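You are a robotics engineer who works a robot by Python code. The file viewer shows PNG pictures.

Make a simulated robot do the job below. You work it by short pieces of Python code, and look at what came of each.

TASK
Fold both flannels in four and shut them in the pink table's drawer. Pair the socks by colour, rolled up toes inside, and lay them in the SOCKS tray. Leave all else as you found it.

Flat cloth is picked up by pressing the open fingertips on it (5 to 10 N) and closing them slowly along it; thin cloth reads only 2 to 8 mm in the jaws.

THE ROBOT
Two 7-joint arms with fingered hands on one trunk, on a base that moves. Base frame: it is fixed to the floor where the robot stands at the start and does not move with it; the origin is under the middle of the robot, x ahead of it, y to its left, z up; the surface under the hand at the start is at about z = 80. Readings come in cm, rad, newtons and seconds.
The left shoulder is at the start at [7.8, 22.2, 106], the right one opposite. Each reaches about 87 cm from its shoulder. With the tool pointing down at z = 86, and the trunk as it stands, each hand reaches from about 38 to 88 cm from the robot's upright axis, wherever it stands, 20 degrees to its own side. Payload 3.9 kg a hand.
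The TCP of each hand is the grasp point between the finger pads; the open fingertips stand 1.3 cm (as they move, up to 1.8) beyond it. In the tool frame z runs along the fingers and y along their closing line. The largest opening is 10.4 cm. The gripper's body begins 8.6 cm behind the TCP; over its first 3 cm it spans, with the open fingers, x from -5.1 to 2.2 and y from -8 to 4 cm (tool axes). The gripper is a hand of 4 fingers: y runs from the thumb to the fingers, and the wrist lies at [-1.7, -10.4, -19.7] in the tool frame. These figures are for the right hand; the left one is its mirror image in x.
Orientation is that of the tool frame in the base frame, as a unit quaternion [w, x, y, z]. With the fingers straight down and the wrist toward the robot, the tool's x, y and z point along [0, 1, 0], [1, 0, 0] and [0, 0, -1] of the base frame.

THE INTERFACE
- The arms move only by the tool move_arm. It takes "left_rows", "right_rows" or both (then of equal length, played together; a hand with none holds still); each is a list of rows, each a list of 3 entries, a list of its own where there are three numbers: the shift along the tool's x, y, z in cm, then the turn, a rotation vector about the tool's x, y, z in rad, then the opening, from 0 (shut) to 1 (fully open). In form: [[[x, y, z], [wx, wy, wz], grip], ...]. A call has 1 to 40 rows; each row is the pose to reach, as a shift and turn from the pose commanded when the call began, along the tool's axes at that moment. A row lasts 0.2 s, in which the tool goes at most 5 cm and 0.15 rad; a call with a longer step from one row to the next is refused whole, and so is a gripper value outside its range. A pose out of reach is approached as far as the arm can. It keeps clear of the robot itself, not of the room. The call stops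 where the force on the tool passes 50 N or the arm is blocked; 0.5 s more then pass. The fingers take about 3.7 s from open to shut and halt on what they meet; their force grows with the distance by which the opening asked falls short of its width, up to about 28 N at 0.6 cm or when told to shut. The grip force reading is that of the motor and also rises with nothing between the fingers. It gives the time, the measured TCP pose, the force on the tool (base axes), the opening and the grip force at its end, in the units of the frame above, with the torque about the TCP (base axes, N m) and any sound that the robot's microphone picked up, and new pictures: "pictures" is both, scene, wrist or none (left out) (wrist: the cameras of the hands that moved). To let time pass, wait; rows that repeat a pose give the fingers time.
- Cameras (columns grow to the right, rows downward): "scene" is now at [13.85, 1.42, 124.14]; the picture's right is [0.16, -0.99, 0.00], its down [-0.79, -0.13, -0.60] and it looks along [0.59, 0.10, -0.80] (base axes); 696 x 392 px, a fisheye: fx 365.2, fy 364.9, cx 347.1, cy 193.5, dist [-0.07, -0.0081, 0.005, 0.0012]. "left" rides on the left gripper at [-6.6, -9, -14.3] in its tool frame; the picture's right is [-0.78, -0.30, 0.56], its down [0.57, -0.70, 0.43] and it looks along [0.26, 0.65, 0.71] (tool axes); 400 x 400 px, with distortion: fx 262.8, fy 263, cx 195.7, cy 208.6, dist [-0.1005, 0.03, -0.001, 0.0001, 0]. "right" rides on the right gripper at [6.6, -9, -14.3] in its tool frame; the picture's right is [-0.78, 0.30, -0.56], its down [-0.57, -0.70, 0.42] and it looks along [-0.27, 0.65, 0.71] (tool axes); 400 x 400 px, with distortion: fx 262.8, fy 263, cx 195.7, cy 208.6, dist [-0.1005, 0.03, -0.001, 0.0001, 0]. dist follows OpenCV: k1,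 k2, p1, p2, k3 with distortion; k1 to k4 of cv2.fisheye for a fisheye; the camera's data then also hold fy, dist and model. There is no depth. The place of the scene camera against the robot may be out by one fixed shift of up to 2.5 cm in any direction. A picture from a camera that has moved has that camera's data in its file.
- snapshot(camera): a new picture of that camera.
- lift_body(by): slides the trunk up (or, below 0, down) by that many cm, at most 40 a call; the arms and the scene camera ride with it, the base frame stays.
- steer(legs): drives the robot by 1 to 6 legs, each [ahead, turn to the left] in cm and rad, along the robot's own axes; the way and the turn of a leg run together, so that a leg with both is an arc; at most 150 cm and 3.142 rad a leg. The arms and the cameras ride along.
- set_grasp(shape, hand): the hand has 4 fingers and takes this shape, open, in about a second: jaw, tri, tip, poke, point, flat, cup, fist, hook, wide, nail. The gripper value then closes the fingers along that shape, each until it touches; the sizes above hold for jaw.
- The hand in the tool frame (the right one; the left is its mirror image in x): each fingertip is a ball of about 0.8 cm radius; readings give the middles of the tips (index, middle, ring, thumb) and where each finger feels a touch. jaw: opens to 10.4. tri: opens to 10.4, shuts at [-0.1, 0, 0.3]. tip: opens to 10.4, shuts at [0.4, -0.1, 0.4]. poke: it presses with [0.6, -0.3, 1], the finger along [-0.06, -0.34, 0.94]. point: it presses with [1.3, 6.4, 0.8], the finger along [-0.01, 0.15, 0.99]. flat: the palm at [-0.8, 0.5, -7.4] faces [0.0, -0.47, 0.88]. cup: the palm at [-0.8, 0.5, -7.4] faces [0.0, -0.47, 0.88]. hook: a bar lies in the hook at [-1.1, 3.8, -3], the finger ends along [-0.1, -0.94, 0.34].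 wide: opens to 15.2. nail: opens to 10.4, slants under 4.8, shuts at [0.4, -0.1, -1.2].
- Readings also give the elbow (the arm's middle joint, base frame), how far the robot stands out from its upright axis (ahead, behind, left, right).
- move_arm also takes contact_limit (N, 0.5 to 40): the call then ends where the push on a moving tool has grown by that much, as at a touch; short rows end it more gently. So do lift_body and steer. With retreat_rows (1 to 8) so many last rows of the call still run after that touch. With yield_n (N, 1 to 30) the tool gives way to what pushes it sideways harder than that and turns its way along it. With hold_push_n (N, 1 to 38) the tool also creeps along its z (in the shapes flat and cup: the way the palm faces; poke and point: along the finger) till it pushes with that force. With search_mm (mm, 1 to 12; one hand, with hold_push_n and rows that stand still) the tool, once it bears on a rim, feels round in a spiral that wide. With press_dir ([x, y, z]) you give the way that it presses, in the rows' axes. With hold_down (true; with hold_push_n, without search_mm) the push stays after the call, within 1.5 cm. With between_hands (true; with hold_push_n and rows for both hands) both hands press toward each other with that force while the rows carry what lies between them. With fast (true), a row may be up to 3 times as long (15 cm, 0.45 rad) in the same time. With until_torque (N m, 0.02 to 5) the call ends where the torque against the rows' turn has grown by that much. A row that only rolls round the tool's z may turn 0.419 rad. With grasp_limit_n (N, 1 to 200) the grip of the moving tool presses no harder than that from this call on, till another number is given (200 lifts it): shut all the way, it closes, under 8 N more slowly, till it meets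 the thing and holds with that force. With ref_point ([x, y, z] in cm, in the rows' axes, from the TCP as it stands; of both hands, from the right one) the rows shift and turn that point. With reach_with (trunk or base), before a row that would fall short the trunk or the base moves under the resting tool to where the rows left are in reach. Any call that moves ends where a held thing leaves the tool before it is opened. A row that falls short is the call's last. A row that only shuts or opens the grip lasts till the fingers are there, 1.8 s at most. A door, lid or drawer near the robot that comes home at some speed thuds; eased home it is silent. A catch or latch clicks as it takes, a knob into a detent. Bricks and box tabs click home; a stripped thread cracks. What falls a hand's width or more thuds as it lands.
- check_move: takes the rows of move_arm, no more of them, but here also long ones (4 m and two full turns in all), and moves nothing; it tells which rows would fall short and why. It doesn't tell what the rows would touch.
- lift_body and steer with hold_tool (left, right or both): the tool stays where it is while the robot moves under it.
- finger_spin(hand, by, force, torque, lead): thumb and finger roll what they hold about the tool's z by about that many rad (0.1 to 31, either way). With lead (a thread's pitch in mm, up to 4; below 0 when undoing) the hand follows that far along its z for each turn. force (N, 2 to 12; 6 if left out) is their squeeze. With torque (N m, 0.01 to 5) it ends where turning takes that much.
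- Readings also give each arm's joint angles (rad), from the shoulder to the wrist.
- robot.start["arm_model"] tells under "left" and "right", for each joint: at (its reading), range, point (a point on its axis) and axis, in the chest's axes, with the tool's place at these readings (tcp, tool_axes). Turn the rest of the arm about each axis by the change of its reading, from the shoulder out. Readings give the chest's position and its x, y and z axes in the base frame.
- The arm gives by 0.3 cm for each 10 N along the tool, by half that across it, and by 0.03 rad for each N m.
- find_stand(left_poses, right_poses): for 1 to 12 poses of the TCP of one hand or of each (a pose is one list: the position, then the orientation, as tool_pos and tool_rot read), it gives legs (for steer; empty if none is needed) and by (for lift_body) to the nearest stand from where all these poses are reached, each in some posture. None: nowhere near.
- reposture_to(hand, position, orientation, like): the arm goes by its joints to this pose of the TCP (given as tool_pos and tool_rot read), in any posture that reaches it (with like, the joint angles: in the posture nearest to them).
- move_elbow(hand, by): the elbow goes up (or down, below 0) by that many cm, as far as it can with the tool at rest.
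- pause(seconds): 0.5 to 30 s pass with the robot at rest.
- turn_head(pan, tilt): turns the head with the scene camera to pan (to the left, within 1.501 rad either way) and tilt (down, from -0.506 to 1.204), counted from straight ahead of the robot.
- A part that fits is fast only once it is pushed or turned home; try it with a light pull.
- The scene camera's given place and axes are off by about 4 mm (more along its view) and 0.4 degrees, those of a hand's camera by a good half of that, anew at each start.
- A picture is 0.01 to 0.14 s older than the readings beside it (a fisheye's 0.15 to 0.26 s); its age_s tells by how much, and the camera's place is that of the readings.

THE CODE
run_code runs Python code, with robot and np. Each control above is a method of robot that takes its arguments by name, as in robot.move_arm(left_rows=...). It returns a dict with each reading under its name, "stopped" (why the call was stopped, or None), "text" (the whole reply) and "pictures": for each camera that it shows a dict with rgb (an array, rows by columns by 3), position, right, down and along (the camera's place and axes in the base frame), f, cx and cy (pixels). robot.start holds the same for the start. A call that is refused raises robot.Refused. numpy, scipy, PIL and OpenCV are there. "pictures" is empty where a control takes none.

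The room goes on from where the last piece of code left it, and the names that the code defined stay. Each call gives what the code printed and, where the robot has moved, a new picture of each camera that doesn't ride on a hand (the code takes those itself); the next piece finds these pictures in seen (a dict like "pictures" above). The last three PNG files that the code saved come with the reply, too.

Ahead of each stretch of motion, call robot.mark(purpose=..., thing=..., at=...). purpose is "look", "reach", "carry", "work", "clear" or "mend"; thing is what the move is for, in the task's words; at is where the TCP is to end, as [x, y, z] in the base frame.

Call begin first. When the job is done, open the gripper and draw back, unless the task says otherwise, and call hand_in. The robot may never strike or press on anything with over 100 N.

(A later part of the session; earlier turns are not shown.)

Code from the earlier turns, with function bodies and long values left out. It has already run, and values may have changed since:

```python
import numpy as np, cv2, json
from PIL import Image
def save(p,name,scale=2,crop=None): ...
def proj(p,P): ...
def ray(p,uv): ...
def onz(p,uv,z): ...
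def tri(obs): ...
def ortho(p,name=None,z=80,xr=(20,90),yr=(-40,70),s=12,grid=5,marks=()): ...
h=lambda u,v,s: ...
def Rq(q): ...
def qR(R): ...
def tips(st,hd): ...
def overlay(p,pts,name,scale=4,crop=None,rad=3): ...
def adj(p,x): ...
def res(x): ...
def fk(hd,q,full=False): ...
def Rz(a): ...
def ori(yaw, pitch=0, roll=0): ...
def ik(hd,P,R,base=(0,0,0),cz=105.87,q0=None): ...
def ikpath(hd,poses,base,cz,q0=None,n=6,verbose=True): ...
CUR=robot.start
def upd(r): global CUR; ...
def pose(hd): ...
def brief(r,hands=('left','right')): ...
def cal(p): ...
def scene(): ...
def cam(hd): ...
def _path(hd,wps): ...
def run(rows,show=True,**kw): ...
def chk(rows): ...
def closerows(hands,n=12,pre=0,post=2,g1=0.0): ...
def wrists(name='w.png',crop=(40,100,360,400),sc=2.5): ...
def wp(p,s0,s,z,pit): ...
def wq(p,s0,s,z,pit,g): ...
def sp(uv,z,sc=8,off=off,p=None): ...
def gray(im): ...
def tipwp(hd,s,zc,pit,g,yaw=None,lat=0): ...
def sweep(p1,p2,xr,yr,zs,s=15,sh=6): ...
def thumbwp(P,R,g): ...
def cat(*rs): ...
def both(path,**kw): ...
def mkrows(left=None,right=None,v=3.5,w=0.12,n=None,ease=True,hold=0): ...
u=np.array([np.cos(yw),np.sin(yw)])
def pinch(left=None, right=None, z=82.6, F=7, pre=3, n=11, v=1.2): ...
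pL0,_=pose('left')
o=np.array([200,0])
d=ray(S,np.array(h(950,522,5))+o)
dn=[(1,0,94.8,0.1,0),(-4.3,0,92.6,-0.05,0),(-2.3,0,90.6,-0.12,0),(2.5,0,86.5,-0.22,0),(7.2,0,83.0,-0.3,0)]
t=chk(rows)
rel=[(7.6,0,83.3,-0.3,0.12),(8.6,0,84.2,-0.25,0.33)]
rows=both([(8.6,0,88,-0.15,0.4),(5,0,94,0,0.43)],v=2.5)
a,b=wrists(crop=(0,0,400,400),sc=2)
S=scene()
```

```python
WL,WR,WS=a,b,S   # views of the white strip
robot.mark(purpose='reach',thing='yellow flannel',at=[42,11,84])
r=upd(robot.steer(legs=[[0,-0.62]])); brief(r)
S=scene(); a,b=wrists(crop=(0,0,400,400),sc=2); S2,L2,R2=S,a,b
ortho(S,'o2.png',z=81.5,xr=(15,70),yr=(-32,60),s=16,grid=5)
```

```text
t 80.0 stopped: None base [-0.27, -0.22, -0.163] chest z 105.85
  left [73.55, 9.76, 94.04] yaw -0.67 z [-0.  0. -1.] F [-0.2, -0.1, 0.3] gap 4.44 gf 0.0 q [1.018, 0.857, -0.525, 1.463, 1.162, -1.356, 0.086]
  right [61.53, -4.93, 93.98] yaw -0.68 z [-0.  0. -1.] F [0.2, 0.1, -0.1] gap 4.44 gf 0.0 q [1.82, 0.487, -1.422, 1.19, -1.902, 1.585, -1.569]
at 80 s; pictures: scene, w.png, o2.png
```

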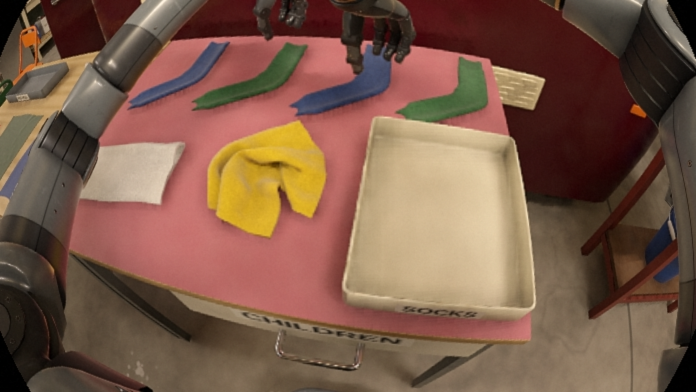

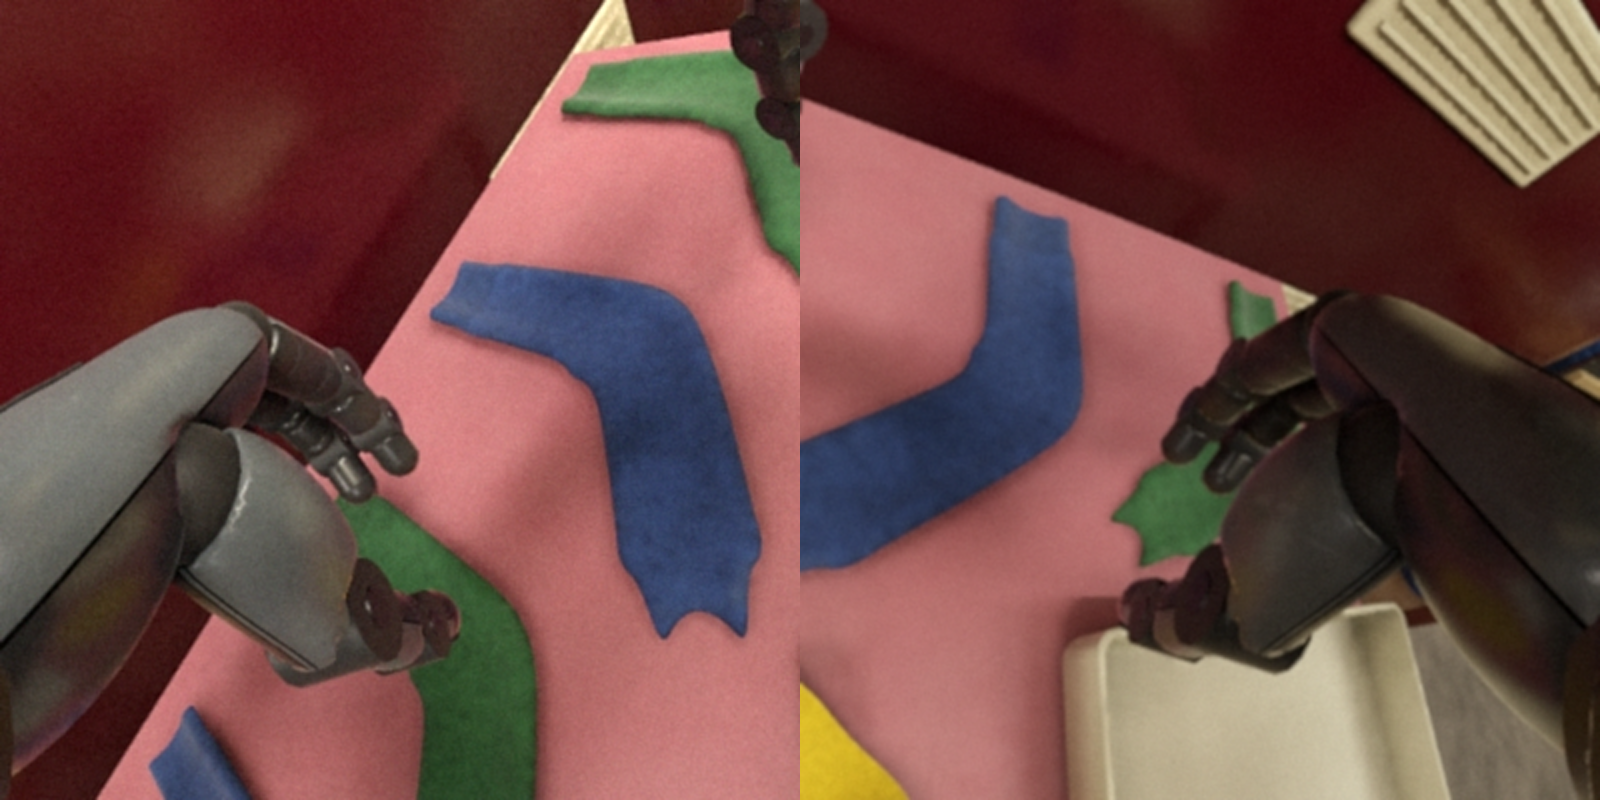

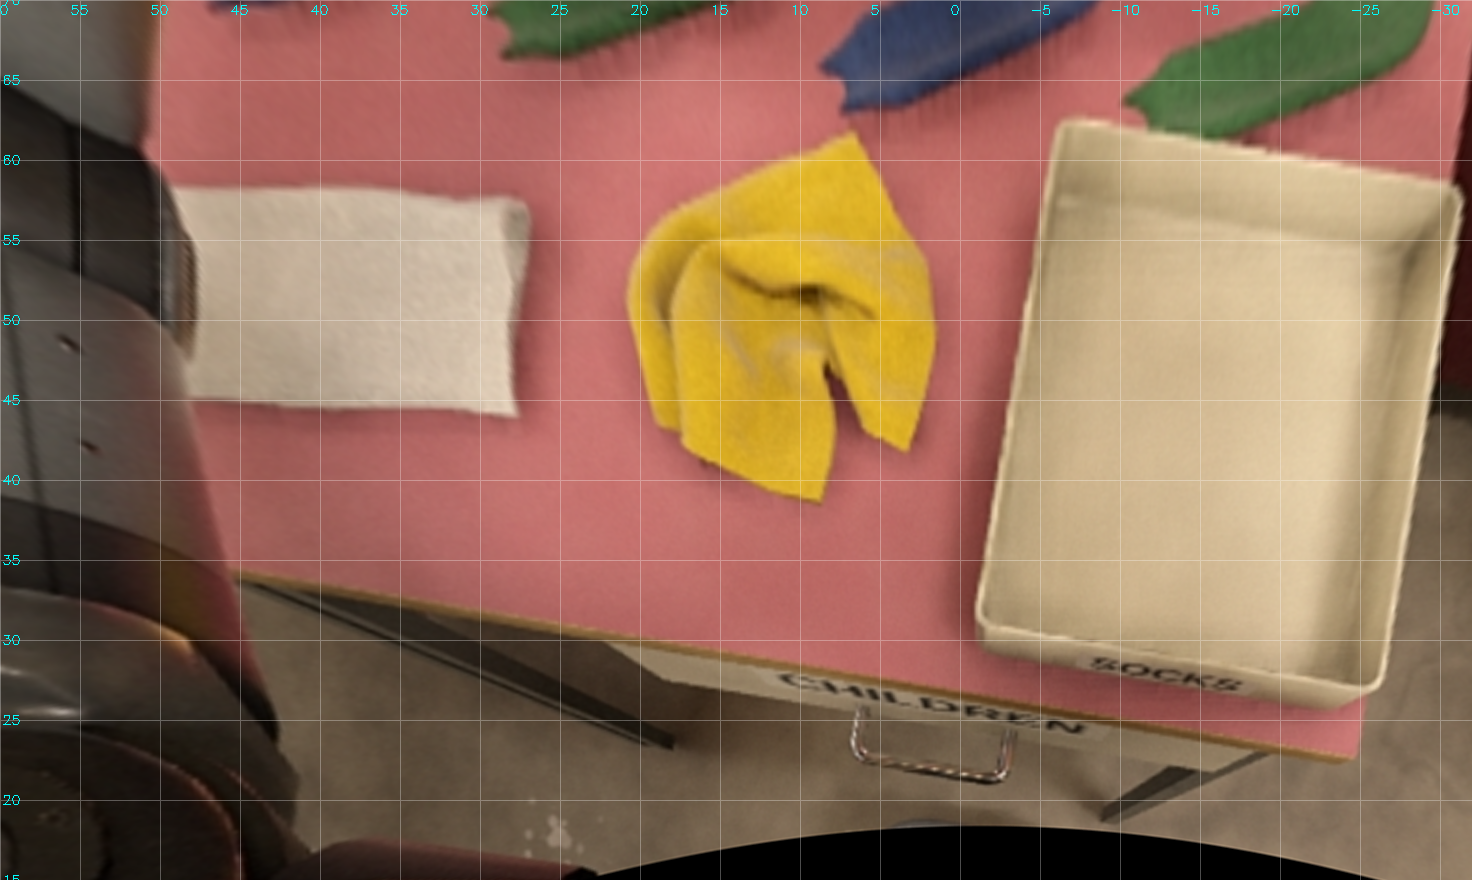

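```python
yw=-0.17; u=np.array([np.cos(yw),np.sin(yw)]); vv=np.array([-u[1],u[0]])
Cc=np.array([38.5,8.8]); yc=0.6; gC=Cc+3.9*np.array([np.cos(yc),np.sin(yc)])
rows=mkrows(left=[([58,13,94],ori(-0.1),0.43),([45,12,91],ori(0.45),0.43),([*gC,87],ori(yc),0.43)],right=[([55,-14,95],ori(-0.35),0.43),([49,-17,95],ori(0.0),0.43),([46,-16,94],ori(0.2),0.43)],v=3.5,w=0.13)
t=chk(rows)
if 'every row' in t:
    robot.mark(purpose='reach',thing='yellow flannel',at=[*gC.round(1),87])
    r=run(rows)
    a,b=wrists(crop=(0,0,400,400),sc=2); S=scene()
    ortho(a,'o.png',z=81.2,xr=(32,62),yr=(-4,26),s=28,grid=2,marks=tips(CUR,'left'))
```

```text
14 rows: left hand would fall short: row 10, 11, 12, 13, 14 (row 10: joint 4, 6 at its end (1 is at the shoulder); short by 2.5 cm and 0.087 rad; another posture of the arm reaches the last pose; with reach_with the robot looks for a place from which the rows are in reach)
left fingertips at the last pose, as now bent (base frame): [[44.6, 12.0, 86.6], [43.6, 13.7, 86.6], [42.4, 15.4, 87.0], [39.1, 9.4, 86.7]]
right fingertips at the last pose, as now bent (base frame): [[48.7, -14.4, 93.6], [49.1, -16.4, 93.6], [49.6, -18.5, 94.0], [43.0, -16.5, 93.7]]
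at 80 s; pictures: scene
```

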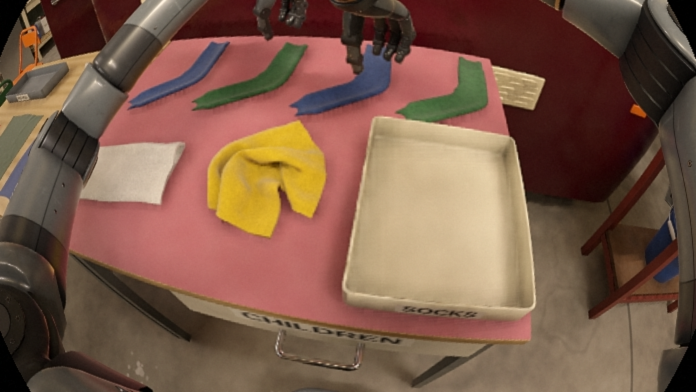

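```python
base=CUR['robot x, y, heading']
for cz in (112,118,124):
    print(cz)
    ikpath('left',[((45,12,91),ori(0.45)),((*gC,81.5),ori(yc)),((40,22,86),ori(-0.5)),((59,20,106),ori(-0.7,0.4)),((38,24,81.5),ori(-0.8)),((48,24,81.5),ori(yw))],base,cz,q0=CUR['left_joint angles'])
    ikpath('right',[((49,-17,95),ori(0.0)),((45,4.7,81.5),ori(0.4)),((56,1,106),ori(0.35,0.4)),((35,5,81.5),ori(0.45)),((45,4,81.5),ori(yw))],base,cz,q0=CUR['right_joint angles'])
```

```text
112
   left [45 12 91] [ 0.52  1.03 -0.75  2.48  0.52 -1.98  1.73] 3.22 0.026 0.03
   left [41.7 11.  81.5] [-0.18  0.11 -0.63  2.31 -0.67 -1.87  1.07] 0.0 0.0 0.14
   left [40 22 86] [ 0.08 -0.37  0.36  2.48  0.04 -1.98 -0.73] 3.25 0.046 0.03
   left [ 59  20 106] [ 0.6   0.21  0.5   2.19  0.75 -1.91 -0.31] 0.0 0.0 0.1
   left [38.  24.  81.5] [-0.07 -0.37  0.48  2.48  0.33 -1.98 -1.04] 2.22 0.009 0.03
   left [48.  24.  81.5] [ 0.04 -0.37  0.32  2.34 -0.1  -1.65 -0.48] 0.0 0.0 0.03
   right [ 49 -17  95] [ 1.6   1.27 -1.43  2.05 -1.91  1.09 -2.04] 0.0 0.0 0.46
   right [45.   4.7 81.5] [ 1.51  0.57 -1.53  1.83 -2.26  1.02 -1.88] 0.0 0.0 0.61
   right [ 56   1 106] [ 1.74  0.88 -1.29  1.85 -2.14  0.96 -2.03] 0.0 0.0 0.66
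   right [35.   5.  81.5] [ 1.51  0.56 -1.55  2.12 -2.37  1.19 -1.67] 0.0 0.0 0.39
   right [45.   4.  81.5] [ 1.48  0.41 -1.47  1.76 -2.32  1.47 -1.39] 0.0 0.0 0.54
118
   left [45 12 91] [ 0.23  0.84 -0.74  2.48  0.13 -1.97  1.58] 0.01 0.0 0.03
   left [41.7 11.  81.5] [ 0.13  0.78 -0.96  2.33 -0.1  -1.89  1.81] 0.0 0.0 0.12
   left [40 22 86] [-0.19 -0.37  0.27  2.48  0.15 -1.76 -0.74] 1.36 0.024 0.03
   left [ 59  20 106] [ 0.63 -0.09  0.63  2.18  0.49 -1.95 -0.63] 0.0 0.0 0.06
   left [38.  24.  81.5] [-0.24 -0.35  0.42  2.44  0.41 -1.83 -1.07] 0.0 0.0 0.06
   left [48.  24.  81.5] [-0.09 -0.37  0.29  2.25 -0.04 -1.45 -0.49] 0.0 0.0 0.03
   right [ 49 -17  95] [ 1.55  1.21 -1.53  2.05 -2.06  1.02 -1.94] 0.0 0.0 0.47
   right [45.   4.7 81.5] [ 1.42  0.49 -1.6   1.75 -2.39  0.97 -1.83] 0.0 0.0 0.48
   right [ 56   1 106] [ 1.67  0.85 -1.37  1.89 -2.31  0.92 -1.9 ] 0.0 0.0 0.56
   right [35.   5.  81.5] [ 1.4   0.49 -1.63  2.04 -2.53  1.15 -1.64] 0.0 0.0 0.33
   right [45.   4.  81.5] [ 1.34  0.35 -1.5   1.69 -2.46  1.43 -1.39] 0.0 0.0 0.4
124
   left [45 12 91] [ 0.2   0.91 -0.87  2.39  0.06 -1.8   1.68] 0.01 0.0 0.12
   left [41.7 11.  81.5] [ 0.12  0.79 -1.05  2.18 -0.14 -1.74  1.9 ] 0.0 0.0 0.26
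   left [40 22 86] [-0.18  1.82 -0.82  2.35 -0.24 -0.38  1.63] 0.0 0.0 0.16
   left [ 59  20 106] [ 1.91  1.92 -2.39  2.2   0.68  0.01  0.86] 0.02 0.001 0.18
   left [38.  24.  81.5] [-0.31  1.7  -0.7   2.07 -0.86  0.02  1.93] 0.01 0.0 0.44
   left [48.  24.  81.5] [ 0.47  1.6  -1.42  2.13 -0.07 -0.59  1.76] 0.0 0.0 0.38
   right [ 49 -17  95] [ 1.49  1.13 -1.62  2.01 -2.21  0.95 -1.82] 0.0 0.0 0.5
   right [45.   4.7 81.5] [ 1.33  0.42 -1.67  1.64 -2.5   0.9  -1.79] 0.0 0.0 0.36
   right [ 56   1 106] [ 1.61  0.8  -1.44  1.89 -2.48  0.9  -1.78] 0.0 0.0 0.39
   right [35.   5.  81.5] [ 1.29  0.43 -1.71  1.93 -2.67  1.1  -1.61] 0.0 0.0 0.19
   right [45.   4.  81.5] [ 1.21  0.29 -1.54  1.58 -2.59  1.37 -1.39] 0.0 0.0 0.27
at 80 s; pictures: none, as the robot has not moved
```

```python
b0=np.array(CUR['robot x, y, heading'])
for back,cz in ((12,106),(12,113),(15,110)):
    base=b0+[-back*np.cos(b0[2]),-back*np.sin(b0[2]),0]
    print(back,cz,base)
    ikpath('left',[((45,12,91),ori(0.45)),((*gC,81.5),ori(yc)),((40,22,86),ori(-0.5)),((59,20,106),ori(-0.7,0.4)),((38,24,81.5),ori(-0.8)),((48,24,81.5),ori(yw)),((51.3,41.3,81.5),ori(-1.61))],base,cz,q0=CUR['left_joint angles'])
    ikpath('right',[((49,-17,95),ori(0.0)),((45,4.7,81.5),ori(0.4)),((56,1,106),ori(0.35,0.4)),((35,5,81.5),ori(0.45)),((45,4,81.5),ori(yw))],base,cz,q0=CUR['right_joint angles'])
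```

```text
12 106 [-12.11093864   1.72735001  -0.163     ]
   left [45 12 91] [ 0.82  0.96 -0.7   2.21  0.69 -1.98  1.6 ] 0.0 0.0 0.03
   left [41.7 11.  81.5] [ 0.69  0.9  -0.89  2.22  0.5  -1.98  1.85] 0.0 0.0 0.03
   left [40 22 86] [-0.02  2.12 -0.22  2.41  1.28 -0.45  0.78] 0.0 0.0 0.1
   left [ 59  20 106] [-0.88  2.34  0.98  1.51  2.51 -0.52 -0.43] 0.01 0.0 0.22
   left [38.  24.  81.5] [-0.68  1.83  0.4   2.31  1.56 -0.55  0.06] 0.01 0.0 0.2
   left [48.  24.  81.5] [-0.95  2.3   0.5   2.06  0.93 -0.44  1.38] 0.0 0.0 0.2
   left [51.3 41.3 81.5] [-1.12  2.36  0.68  1.27  2.83 -1.14 -1.77] 5.68 0.161 0.03
   right [ 49 -17  95] [ 1.61  1.07 -1.34  1.54 -1.75  1.11 -2.41] 0.0 0.0 0.6
   right [45.   4.7 81.5] [ 1.54  0.57 -1.44  1.46 -1.96  0.92 -2.33] 0.0 0.0 0.67
   right [ 56   1 106] [ 1.73  0.73 -1.23  1.31 -1.89  0.84 -2.51] 0.0 0.0 0.49
   right [35.   5.  81.5] [ 1.56  0.69 -1.45  1.85 -2.08  1.01 -2.08] 0.0 0.0 0.67
   right [45.   4.  81.5] [ 1.59  0.44 -1.43  1.43 -2.13  1.29 -1.71] 0.0 0.0 0.72
12 113 [-12.11093864   1.72735001  -0.163     ]
   left [45 12 91] [ 0.63  0.86 -0.72  2.16  0.45 -1.9   1.55] 0.0 0.0 0.11
   left [41.7 11.  81.5] [ 0.51  0.78 -0.89  2.1   0.25 -1.88  1.78] 0.0 0.0 0.13
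   left [40 22 86] [ 0.05  1.71 -0.43  2.36  0.94 -0.66  0.75] 0.01 0.001 0.15
   left [ 59  20 106] [ 0.7   1.36 -0.42  1.8   1.54 -0.79 -0.01] 0.0 0.0 0.72
   left [38.  24.  81.5] [-0.01  1.73 -0.47  2.29  1.26 -0.46  0.17] 0.0 0.0 0.23
   left [48.  24.  81.5] [ 0.23  1.27 -0.55  2.06  0.68 -0.97  0.88] 0.0 0.0 0.45
   left [51.3 41.3 81.5] [ 0.77  1.1  -0.55  0.85  1.87 -1.61 -1.66] 0.01 0.0 0.39
   right [ 49 -17  95] [ 1.54  1.05 -1.42  1.57 -1.85  1.   -2.32] 0.0 0.0 0.68
   right [45.   4.7 81.5] [ 1.46  0.5  -1.51  1.4  -2.06  0.82 -2.28] 0.0 0.0 0.72
   right [ 56   1 106] [ 1.66  0.72 -1.31  1.38 -2.01  0.75 -2.38] 0.0 0.0 0.62
   right [35.   5.  81.5] [ 1.46  0.61 -1.53  1.79 -2.24  0.94 -2.01] 0.0 0.0 0.62
   right [45.   4.  81.5] [ 1.46  0.37 -1.46  1.37 -2.27  1.24 -1.67] 0.0 0.0 0.59
15 110 [-15.0711733    2.21418751  -0.163     ]
   left [45 12 91] [ 0.74  0.84 -0.7   2.06  0.51 -1.91  1.51] 0.0 0.0 0.1
   left [41.7 11.  81.5] [ 0.61  0.77 -0.86  2.04  0.33 -1.89  1.73] 0.0 0.0 0.11
   left [40 22 86] [ 0.15  1.56 -0.35  2.29  1.08 -0.85  0.59] 0.02 0.001 0.22
   left [ 59  20 106] [ 0.83  1.22 -0.39  1.64  1.49 -0.93 -0.06] 0.0 0.0 0.87
   left [38.  24.  81.5] [ 0.02  1.59 -0.32  2.22  1.37 -0.68  0.06] 0.0 0.0 0.29
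   left [48.  24.  81.5] [ 0.35  1.22 -0.54  1.99  0.77 -1.05  0.8 ] 0.0 0.0 0.52
   left [51.3 41.3 81.5] [ 1.01  0.97 -0.56  0.53  1.74 -1.71 -1.74] 0.01 0.0 0.29
   right [ 49 -17  95] [ 1.56  0.99 -1.37  1.42 -1.78  1.03 -2.44] 0.0 0.0 0.56
   right [45.   4.7 81.5] [ 1.48  0.5  -1.46  1.3  -1.96  0.83 -2.42] 0.0 0.0 0.58
   right [ 56   1 106] [ 1.68  0.67 -1.26  1.21 -1.9   0.75 -2.56] 0.0 0.0 0.44
   right [35.   5.  81.5] [ 1.49  0.64 -1.49  1.72 -2.12  0.92 -2.14] 0.0 0.0 0.74
   right [45.   4.  81.5] [ 1.52  0.38 -1.45  1.28 -2.18  1.21 -1.77] 0.0 0.0 0.68
at 80 s; pictures: none, as the robot has not moved
```

```python
robot.mark(purpose='reach',thing='yellow flannel',at=[*gC.round(1),87])
r=upd(robot.steer(legs=[[-12,0]])); brief(r)
r=upd(robot.lift_body(by=7)); brief(r)
S3=scene(); L3=cam('left'); R3=cam('right')
save(S3,'s.png',2.5)
rows=mkrows(left=[([50,12.5,95],ori(0.1),0.43),([*gC,87],ori(yc),0.43)],right=[([47,-12,98],ori(-0.2),0.43),([45,-17,94],ori(0.2),0.43)],v=3.5,w=0.14)
t=chk(rows)
Image.fromarray(np.hstack([overlay(L3,[],None,2),overlay(R3,[],None,2)])).save('w.png')
```

```text
t 81.6 stopped: None base [-11.38, 1.97, -0.168] chest z 105.87
  left [61.92, 11.83, 94.09] yaw -0.67 z [-0.  0. -1.] F [-0.5, -0.1, 0.4] gap 4.44 gf 0.1 q [1.018, 0.855, -0.525, 1.463, 1.162, -1.356, 0.086]
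  right [49.94, -2.86, 94.05] yaw -0.68 z [-0.  0. -1.] F [0.0, 0.1, 0.2] gap 4.44 gf 0.0 q [1.82, 0.487, -1.422, 1.19, -1.902, 1.585, -1.569]
t 83.0 stopped: None base [-11.39, 1.98, -0.168] chest z 112.84
  left [62.05, 11.83, 100.91] yaw -0.67 z [-0.01  0.   -1.  ] F [-0.1, 0.0, 0.3] gap 4.44 gf 0.0 q [1.018, 0.855, -0.525, 1.461, 1.162, -1.356, 0.084]
  right [50.05, -2.83, 100.89] yaw -0.68 z [-0.01 -0.   -1.  ] F [0.1, 0.0, -0.3] gap 4.44 gf 0.0 q [1.82, 0.485, -1.422, 1.189, -1.902, 1.585, -1.569]
12 rows: every row is in reach
left fingertips at the last pose, as now bent (base frame): [[44.6, 11.9, 86.7], [43.5, 13.6, 86.7], [42.3, 15.3, 87.1], [39.0, 9.3, 86.8]]
right fingertips at the last pose, as now bent (base frame): [[47.7, -15.4, 93.7], [48.1, -17.5, 93.7], [48.5, -19.6, 94.1], [42.0, -17.6, 93.8]]
at 83 s; pictures: scene, s.png, w.png
```

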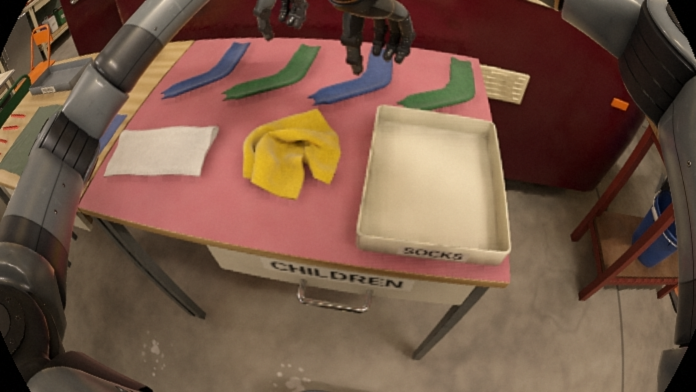

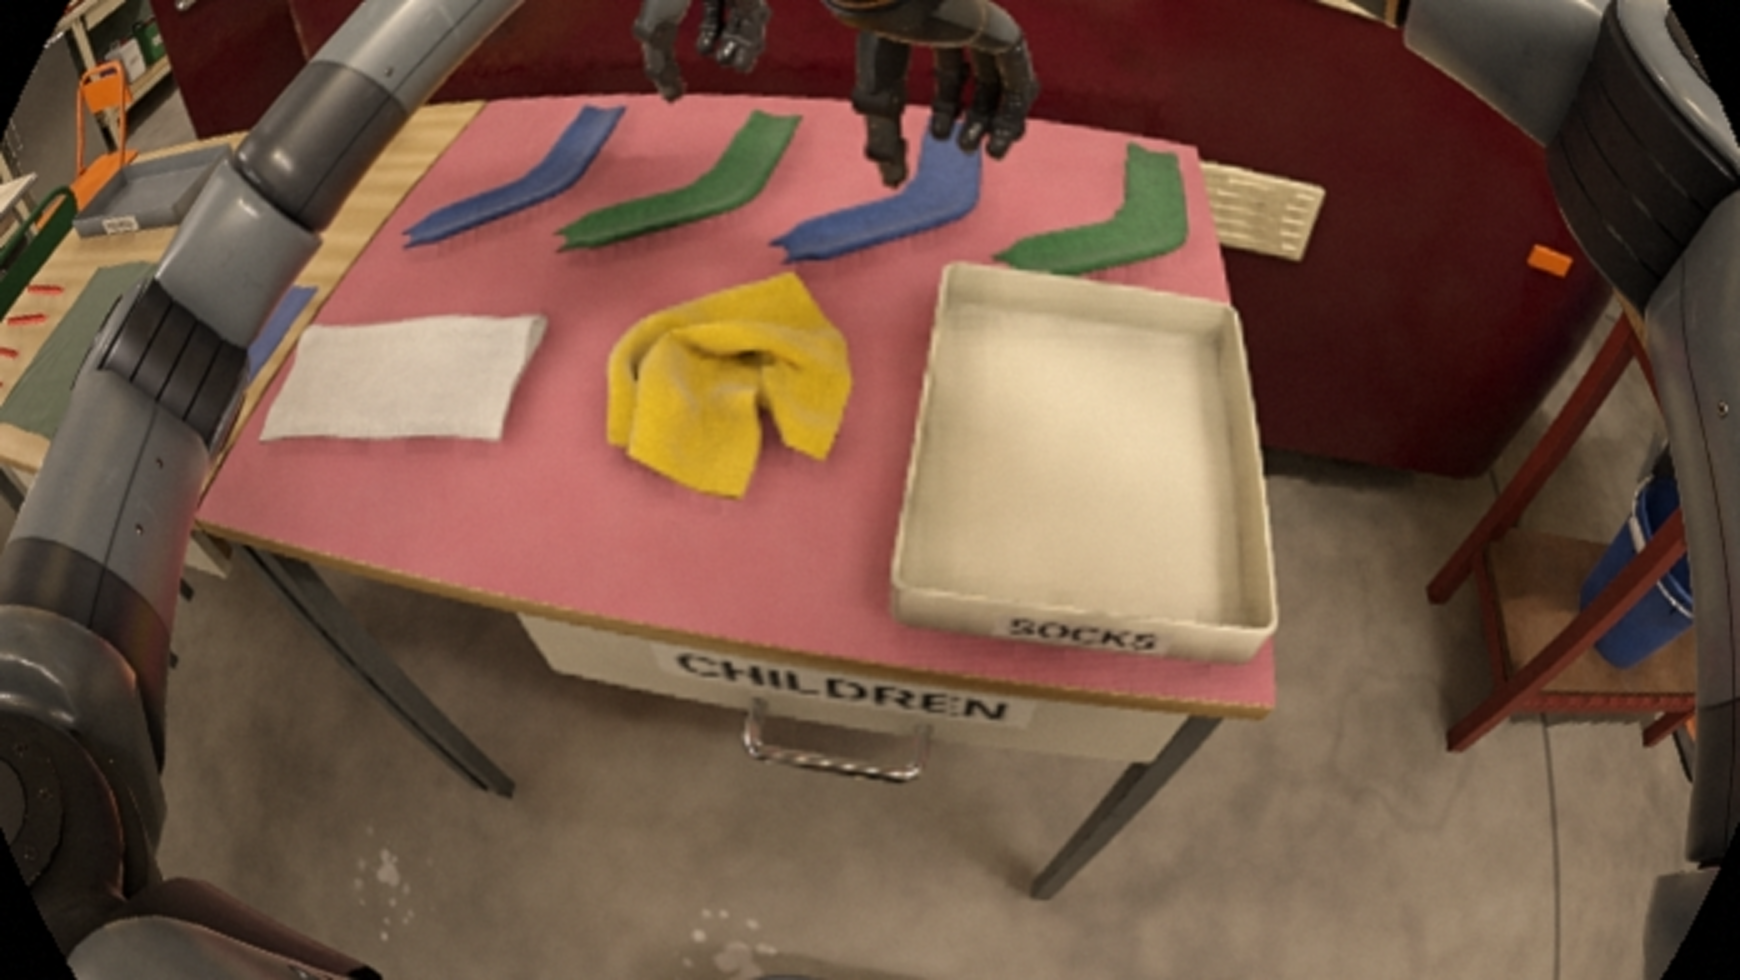

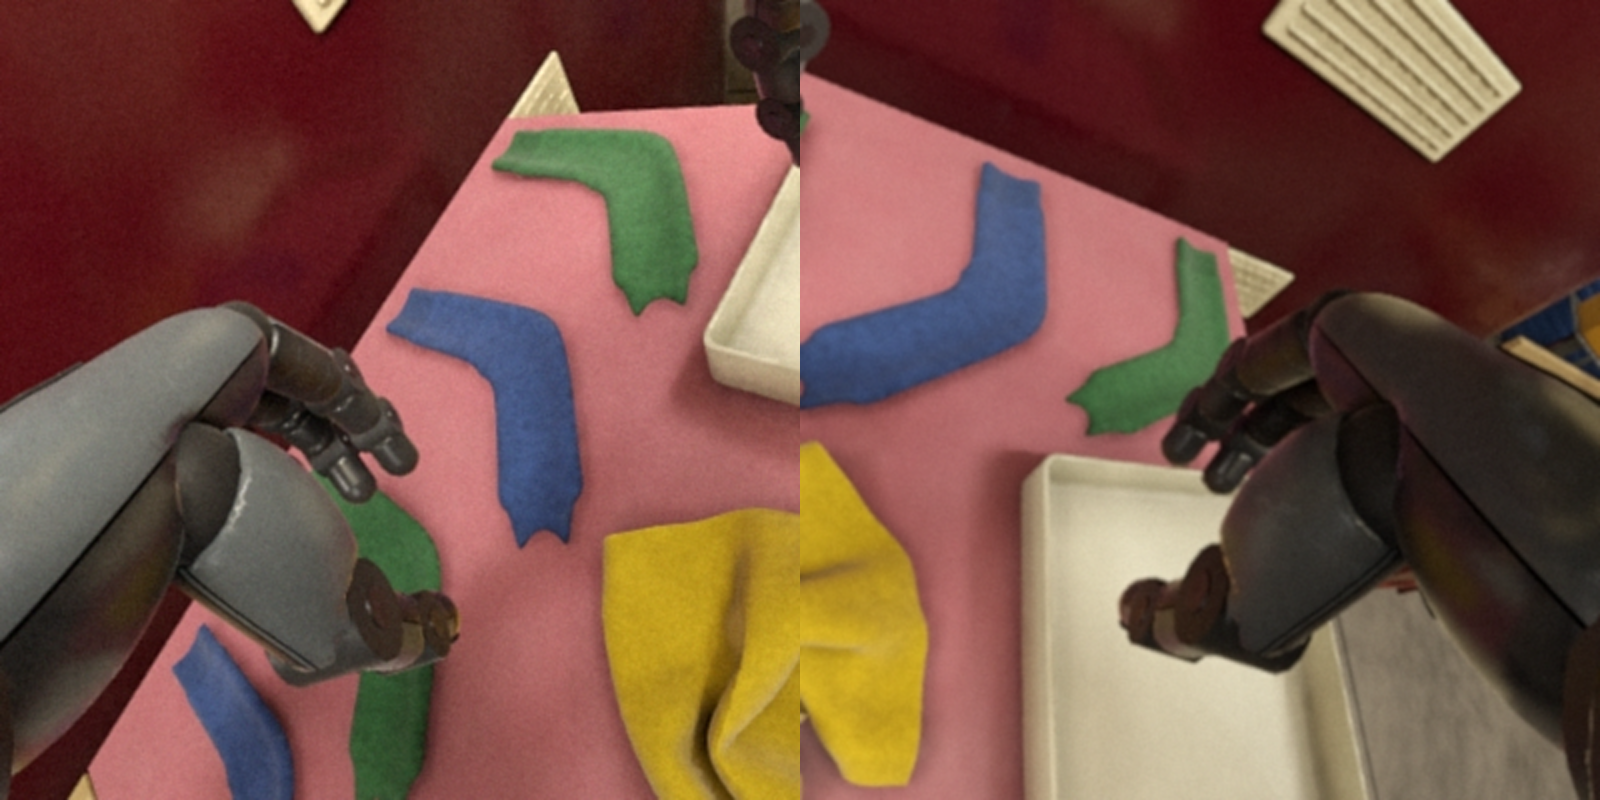

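```python
r=run(rows)
a,b=wrists(crop=(0,0,400,400),sc=2); S=scene()
ortho(a,'o.png',z=81.2,xr=(32,62),yr=(-4,26),s=28,grid=2,marks=tips(CUR,'left'))
```

```text
t 85.8 stopped: None base [-11.39, 1.98, -0.168] chest z 112.89
  left [41.67, 10.98, 87.11] yaw 0.60 z [ 0. -0. -1.] F [0.0, 0.0, 0.2] gap 4.44 gf 0.1 q [0.579, 0.803, -0.827, 2.204, 0.353, -2.011, 1.77]
  right [44.87, -17.0, 94.09] yaw 0.20 z [-0.  0. -1.] F [0.1, 0.0, -0.3] gap 4.44 gf 0.0 q [1.487, 1.189, -1.408, 1.747, -1.775, 0.894, -2.505]
   left joints allow a turn about the tool's z of [4.887, 0.0]
   right joints allow a turn about the tool's z of [6.109, -0.175]
at 86 s; pictures: scene, w.png, o.png
```

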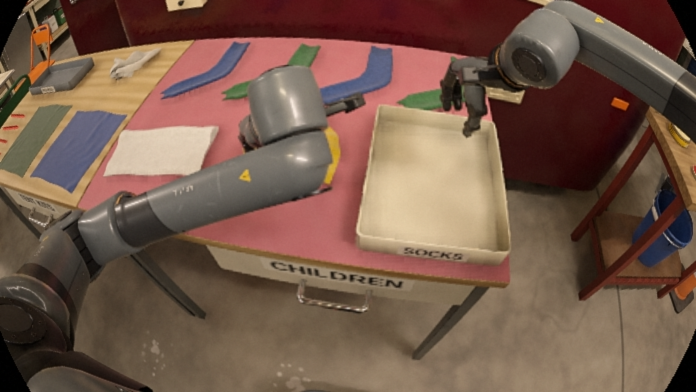

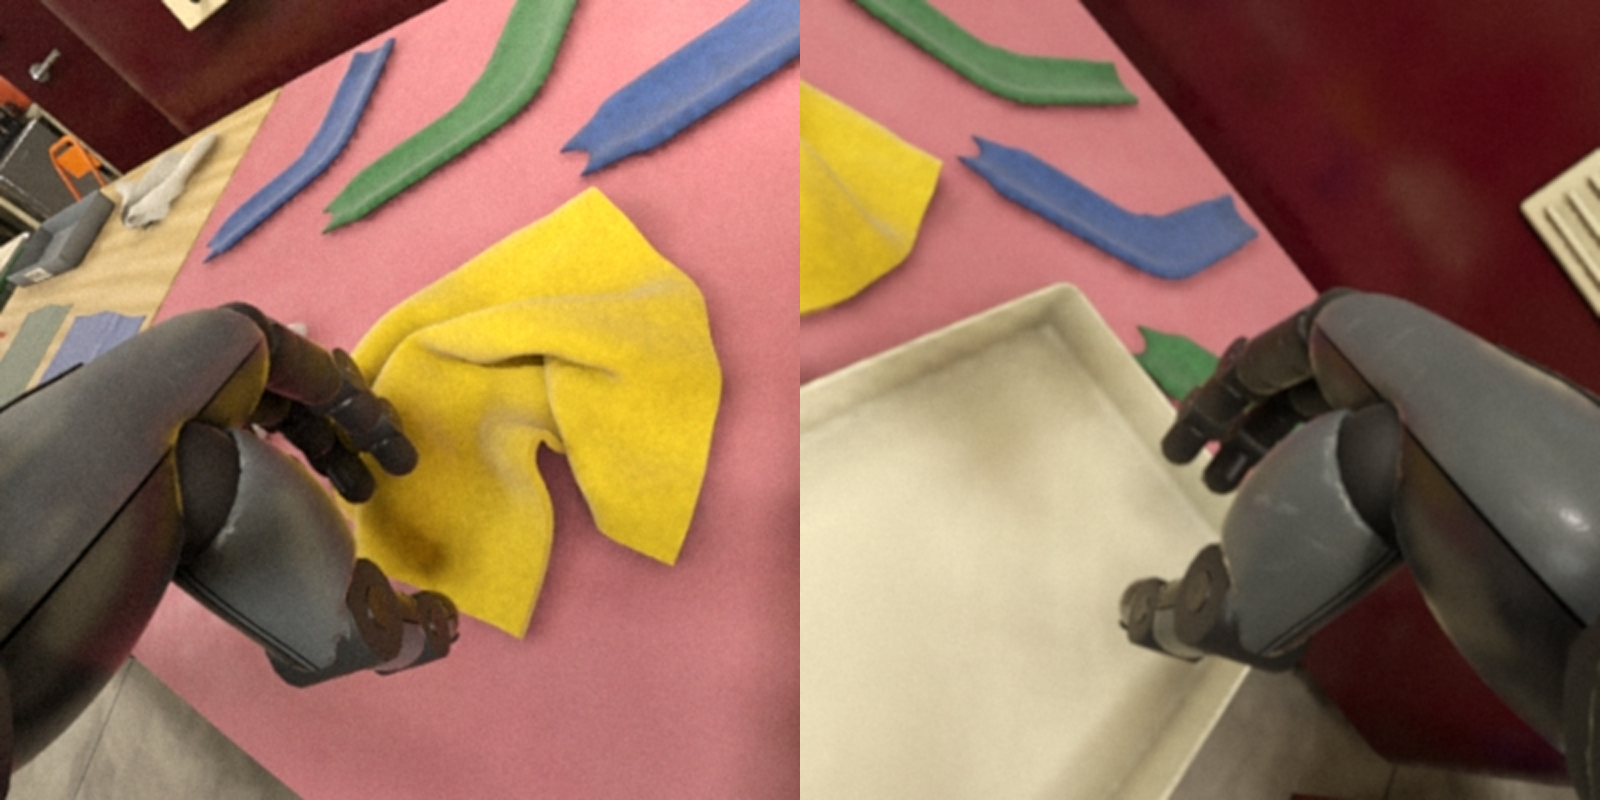

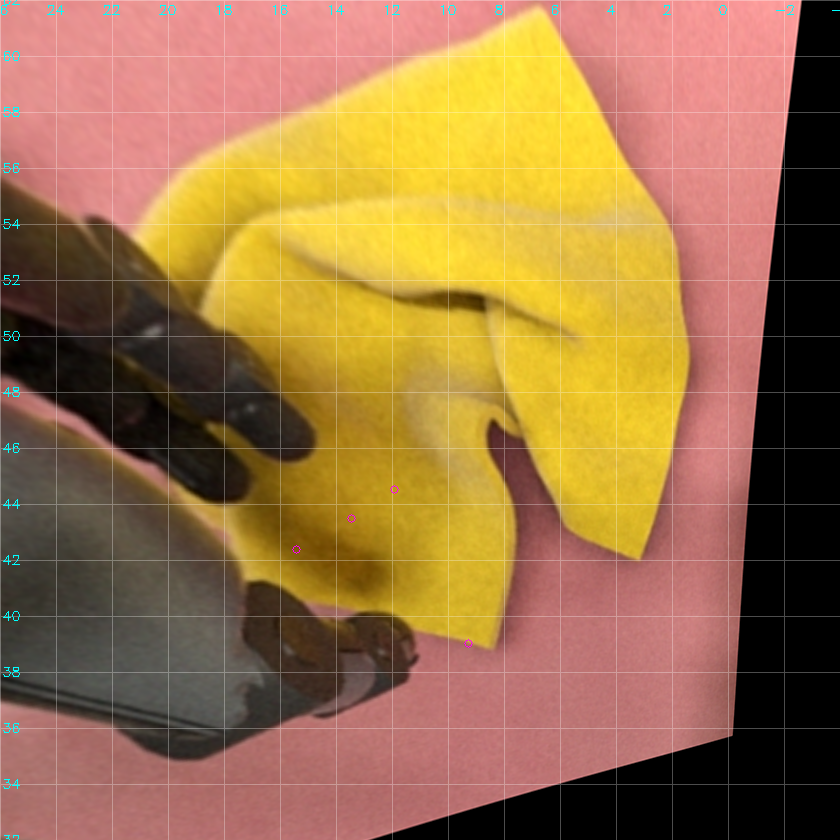

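```python
print(tri([(a,h(523,639,2)),(S3,h(742,498,2.5)),(S2,(272,237))]), tri([(a,h(673,567,2)),(R3,h(110,786,2))]))
gC=np.array([38.9,8.4])+4.1*np.array([np.cos(yc),np.sin(yc)])
robot.mark(purpose='reach',thing='yellow flannel',at=[*gC.round(1),81.5])
r=pinch(left=(gC,yc),z=82.8,v=1.5)
a=cam('left'); save(a,'l.png',2)
```

```text
(array([38.93,  8.68, 80.81]), [0.2, 0.26, 0.16]) (array([42.14,  3.48, 79.73]), [0.15, 0.15])
5 rows: every row is in reach
left fingertips at the last pose, as now bent (base frame): [[45.2, 11.6, 82.4], [44.1, 13.3, 82.4], [42.9, 15.0, 82.8], [39.6, 9.0, 82.5]]
t 93.8 stopped: None base [-11.39, 1.98, -0.168] chest z 112.89
  left [42.34, 10.69, 81.4] yaw 0.60 z [ 0.01 -0.   -1.  ] F [1.2, 0.4, 6.7] gap 1.02 gf 28.2 q [0.524, 0.782, -0.911, 2.103, 0.253, -1.878, 1.796]
   left_mean force [0.27, 0.3, 5.55]
   right_mean force [0.07, 0.03, -0.22]
   left joints allow a turn about the tool's z of [4.887, -0.175]
at 94 s; pictures: scene, l.png
```

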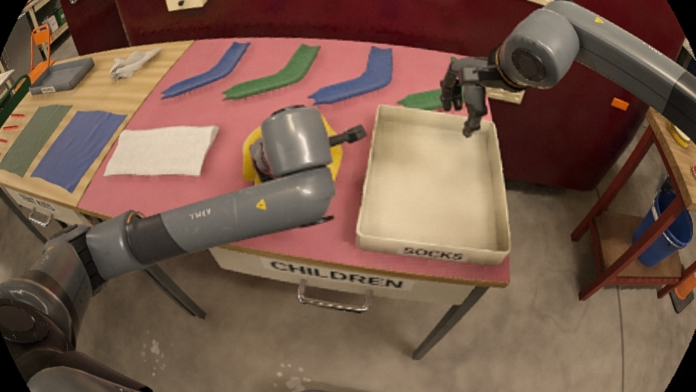

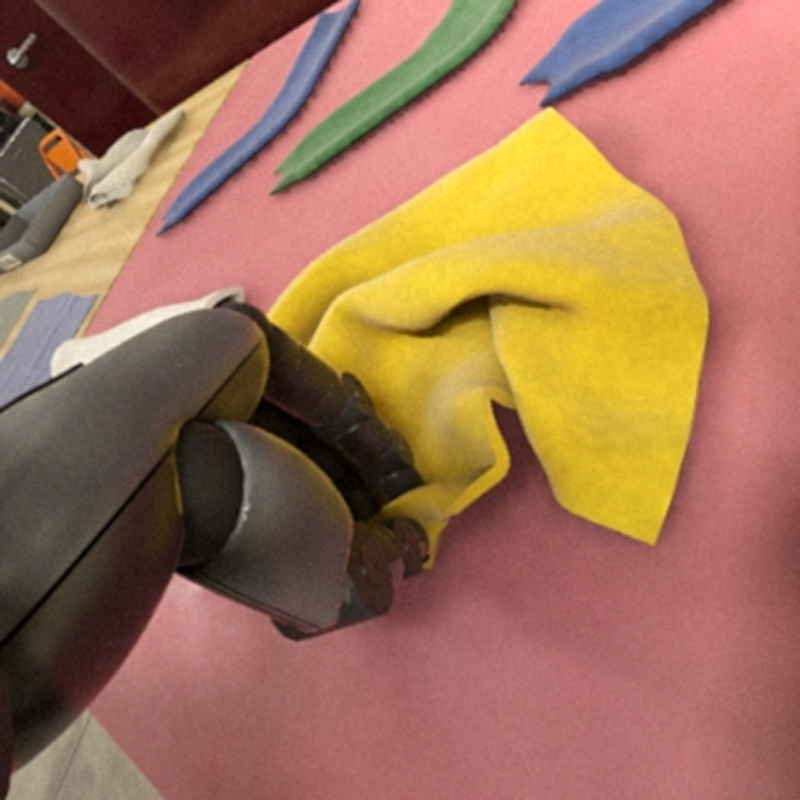

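```python
pL,_=pose('left')
rows=mkrows(left=[(pL+[-0.5,1.0,3],ori(0.45)),([41.3,16,85.8],ori(0.0)),([42,20,85.8],ori(-0.5))],right=[([45,-14,94],ori(0.22)),([45,-4,92],ori(0.3)),([44.5,4.5,87.5],ori(0.35))],v=2.5,w=0.1)
t=chk(rows)
if 'every row' in t:
    robot.mark(purpose='work',thing='yellow flannel',at=[42,20,85.5])
    r=run(rows)
    a,b=wrists(crop=(0,0,400,400),sc=2); S=scene()
    ortho(b,'o.png',z=80.8,xr=(32,62),yr=(-6,24),s=28,grid=2,marks=tips(CUR,'right')); save(S,'s.png',5,(180,60,440,240))
```

```text
14 rows: every row is in reach
left fingertips at the last pose, as now bent (base frame): [[42.7, 18.7, 85.2], [43.6, 20.4, 85.1], [44.2, 22.2, 85.4], [41.5, 20.2, 85.5]]
right fingertips at the last pose, as now bent (base frame): [[46.9, 6.5, 87.1], [47.7, 4.5, 87.1], [48.4, 2.5, 87.5], [41.7, 3.5, 87.2]]
t 97.0 stopped: None base [-11.39, 1.97, -0.168] chest z 112.87
  left [41.99, 20.05, 85.42] yaw -0.51 z [-0.01 -0.   -1.  ] F [-0.3, -0.1, 0.2] gap 0.66 gf 28.2 q [0.141, 1.511, -0.461, 2.316, 0.915, -0.829, 0.677]
  right [44.48, 4.58, 87.5] yaw 0.35 z [ 0.  0. -1.] F [0.2, 0.2, -0.3] gap 4.44 gf 0.1 q [1.538, 0.579, -1.449, 1.513, -2.014, 0.942, -2.225]
   left joints allow a turn about the tool's z of [3.665, -1.222]
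   right joints allow a turn about the tool's z of [1.92, -0.349]
at 97 s; pictures: scene, w.png, o.png, s.png
```

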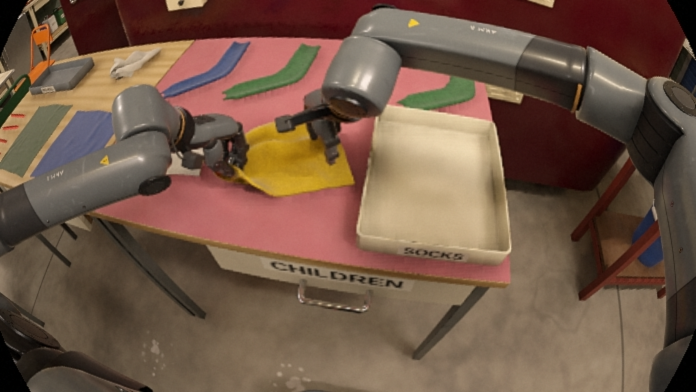

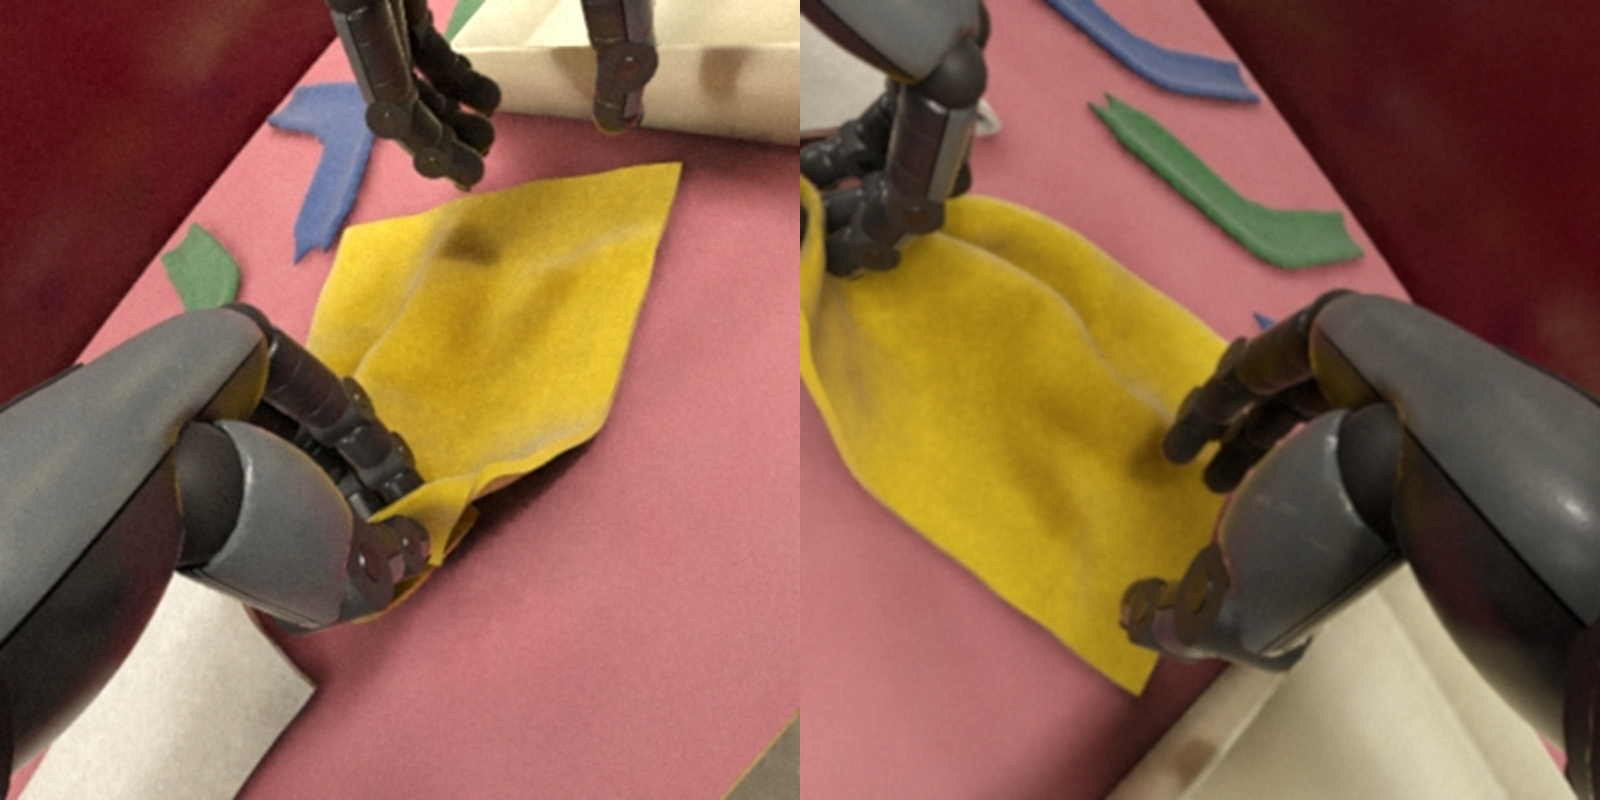

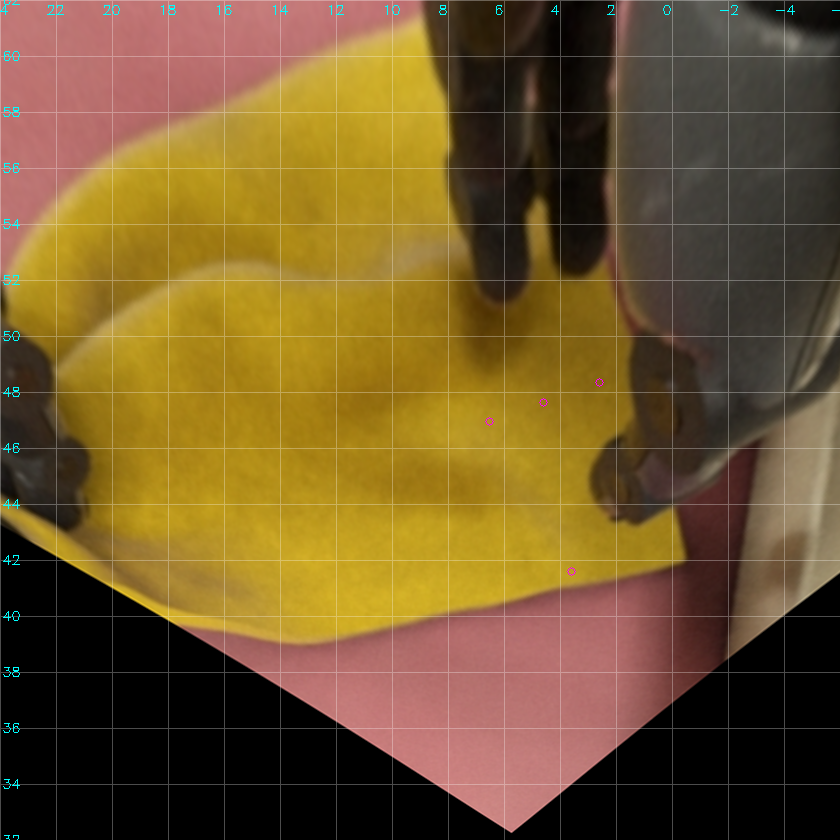

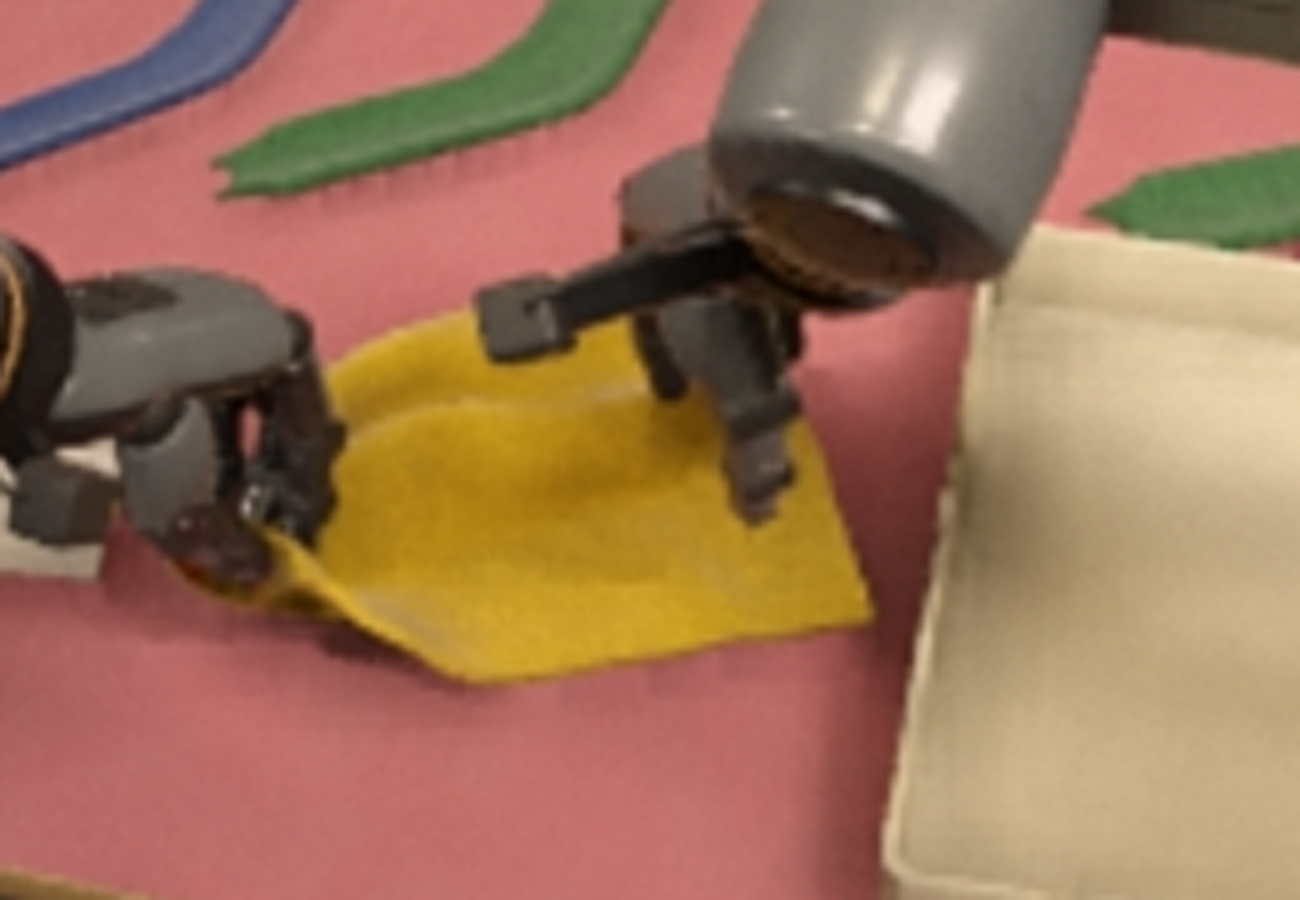

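```python
gB=np.array([44.9,3.5])
robot.mark(purpose='reach',thing='yellow flannel',at=[*gB,81.5])
r=pinch(right=(gB,0.5),z=82.8,v=1.5)
a,b=wrists(crop=(0,0,400,400),sc=2)
```

```text
6 rows: every row is in reach
right fingertips at the last pose, as now bent (base frame): [[47.0, 5.7, 82.4], [48.0, 3.9, 82.4], [49.1, 2.0, 82.8], [42.3, 2.0, 82.5]]
t 103.5 stopped: None base [-11.39, 1.97, -0.168] chest z 112.85
  right [44.96, 3.49, 81.44] yaw 0.50 z [ 0.01 -0.   -1.  ] F [1.3, 0.5, 6.9] gap 0.96 gf 28.5 q [1.433, 0.565, -1.503, 1.436, -2.012, 0.766, -2.433]
   left_mean force [-0.23, -0.11, 0.18]
   right_mean force [0.49, 0.29, 5.3]
   right joints allow a turn about the tool's z of [2.094, -0.175]
at 104 s; pictures: scene, w.png
```

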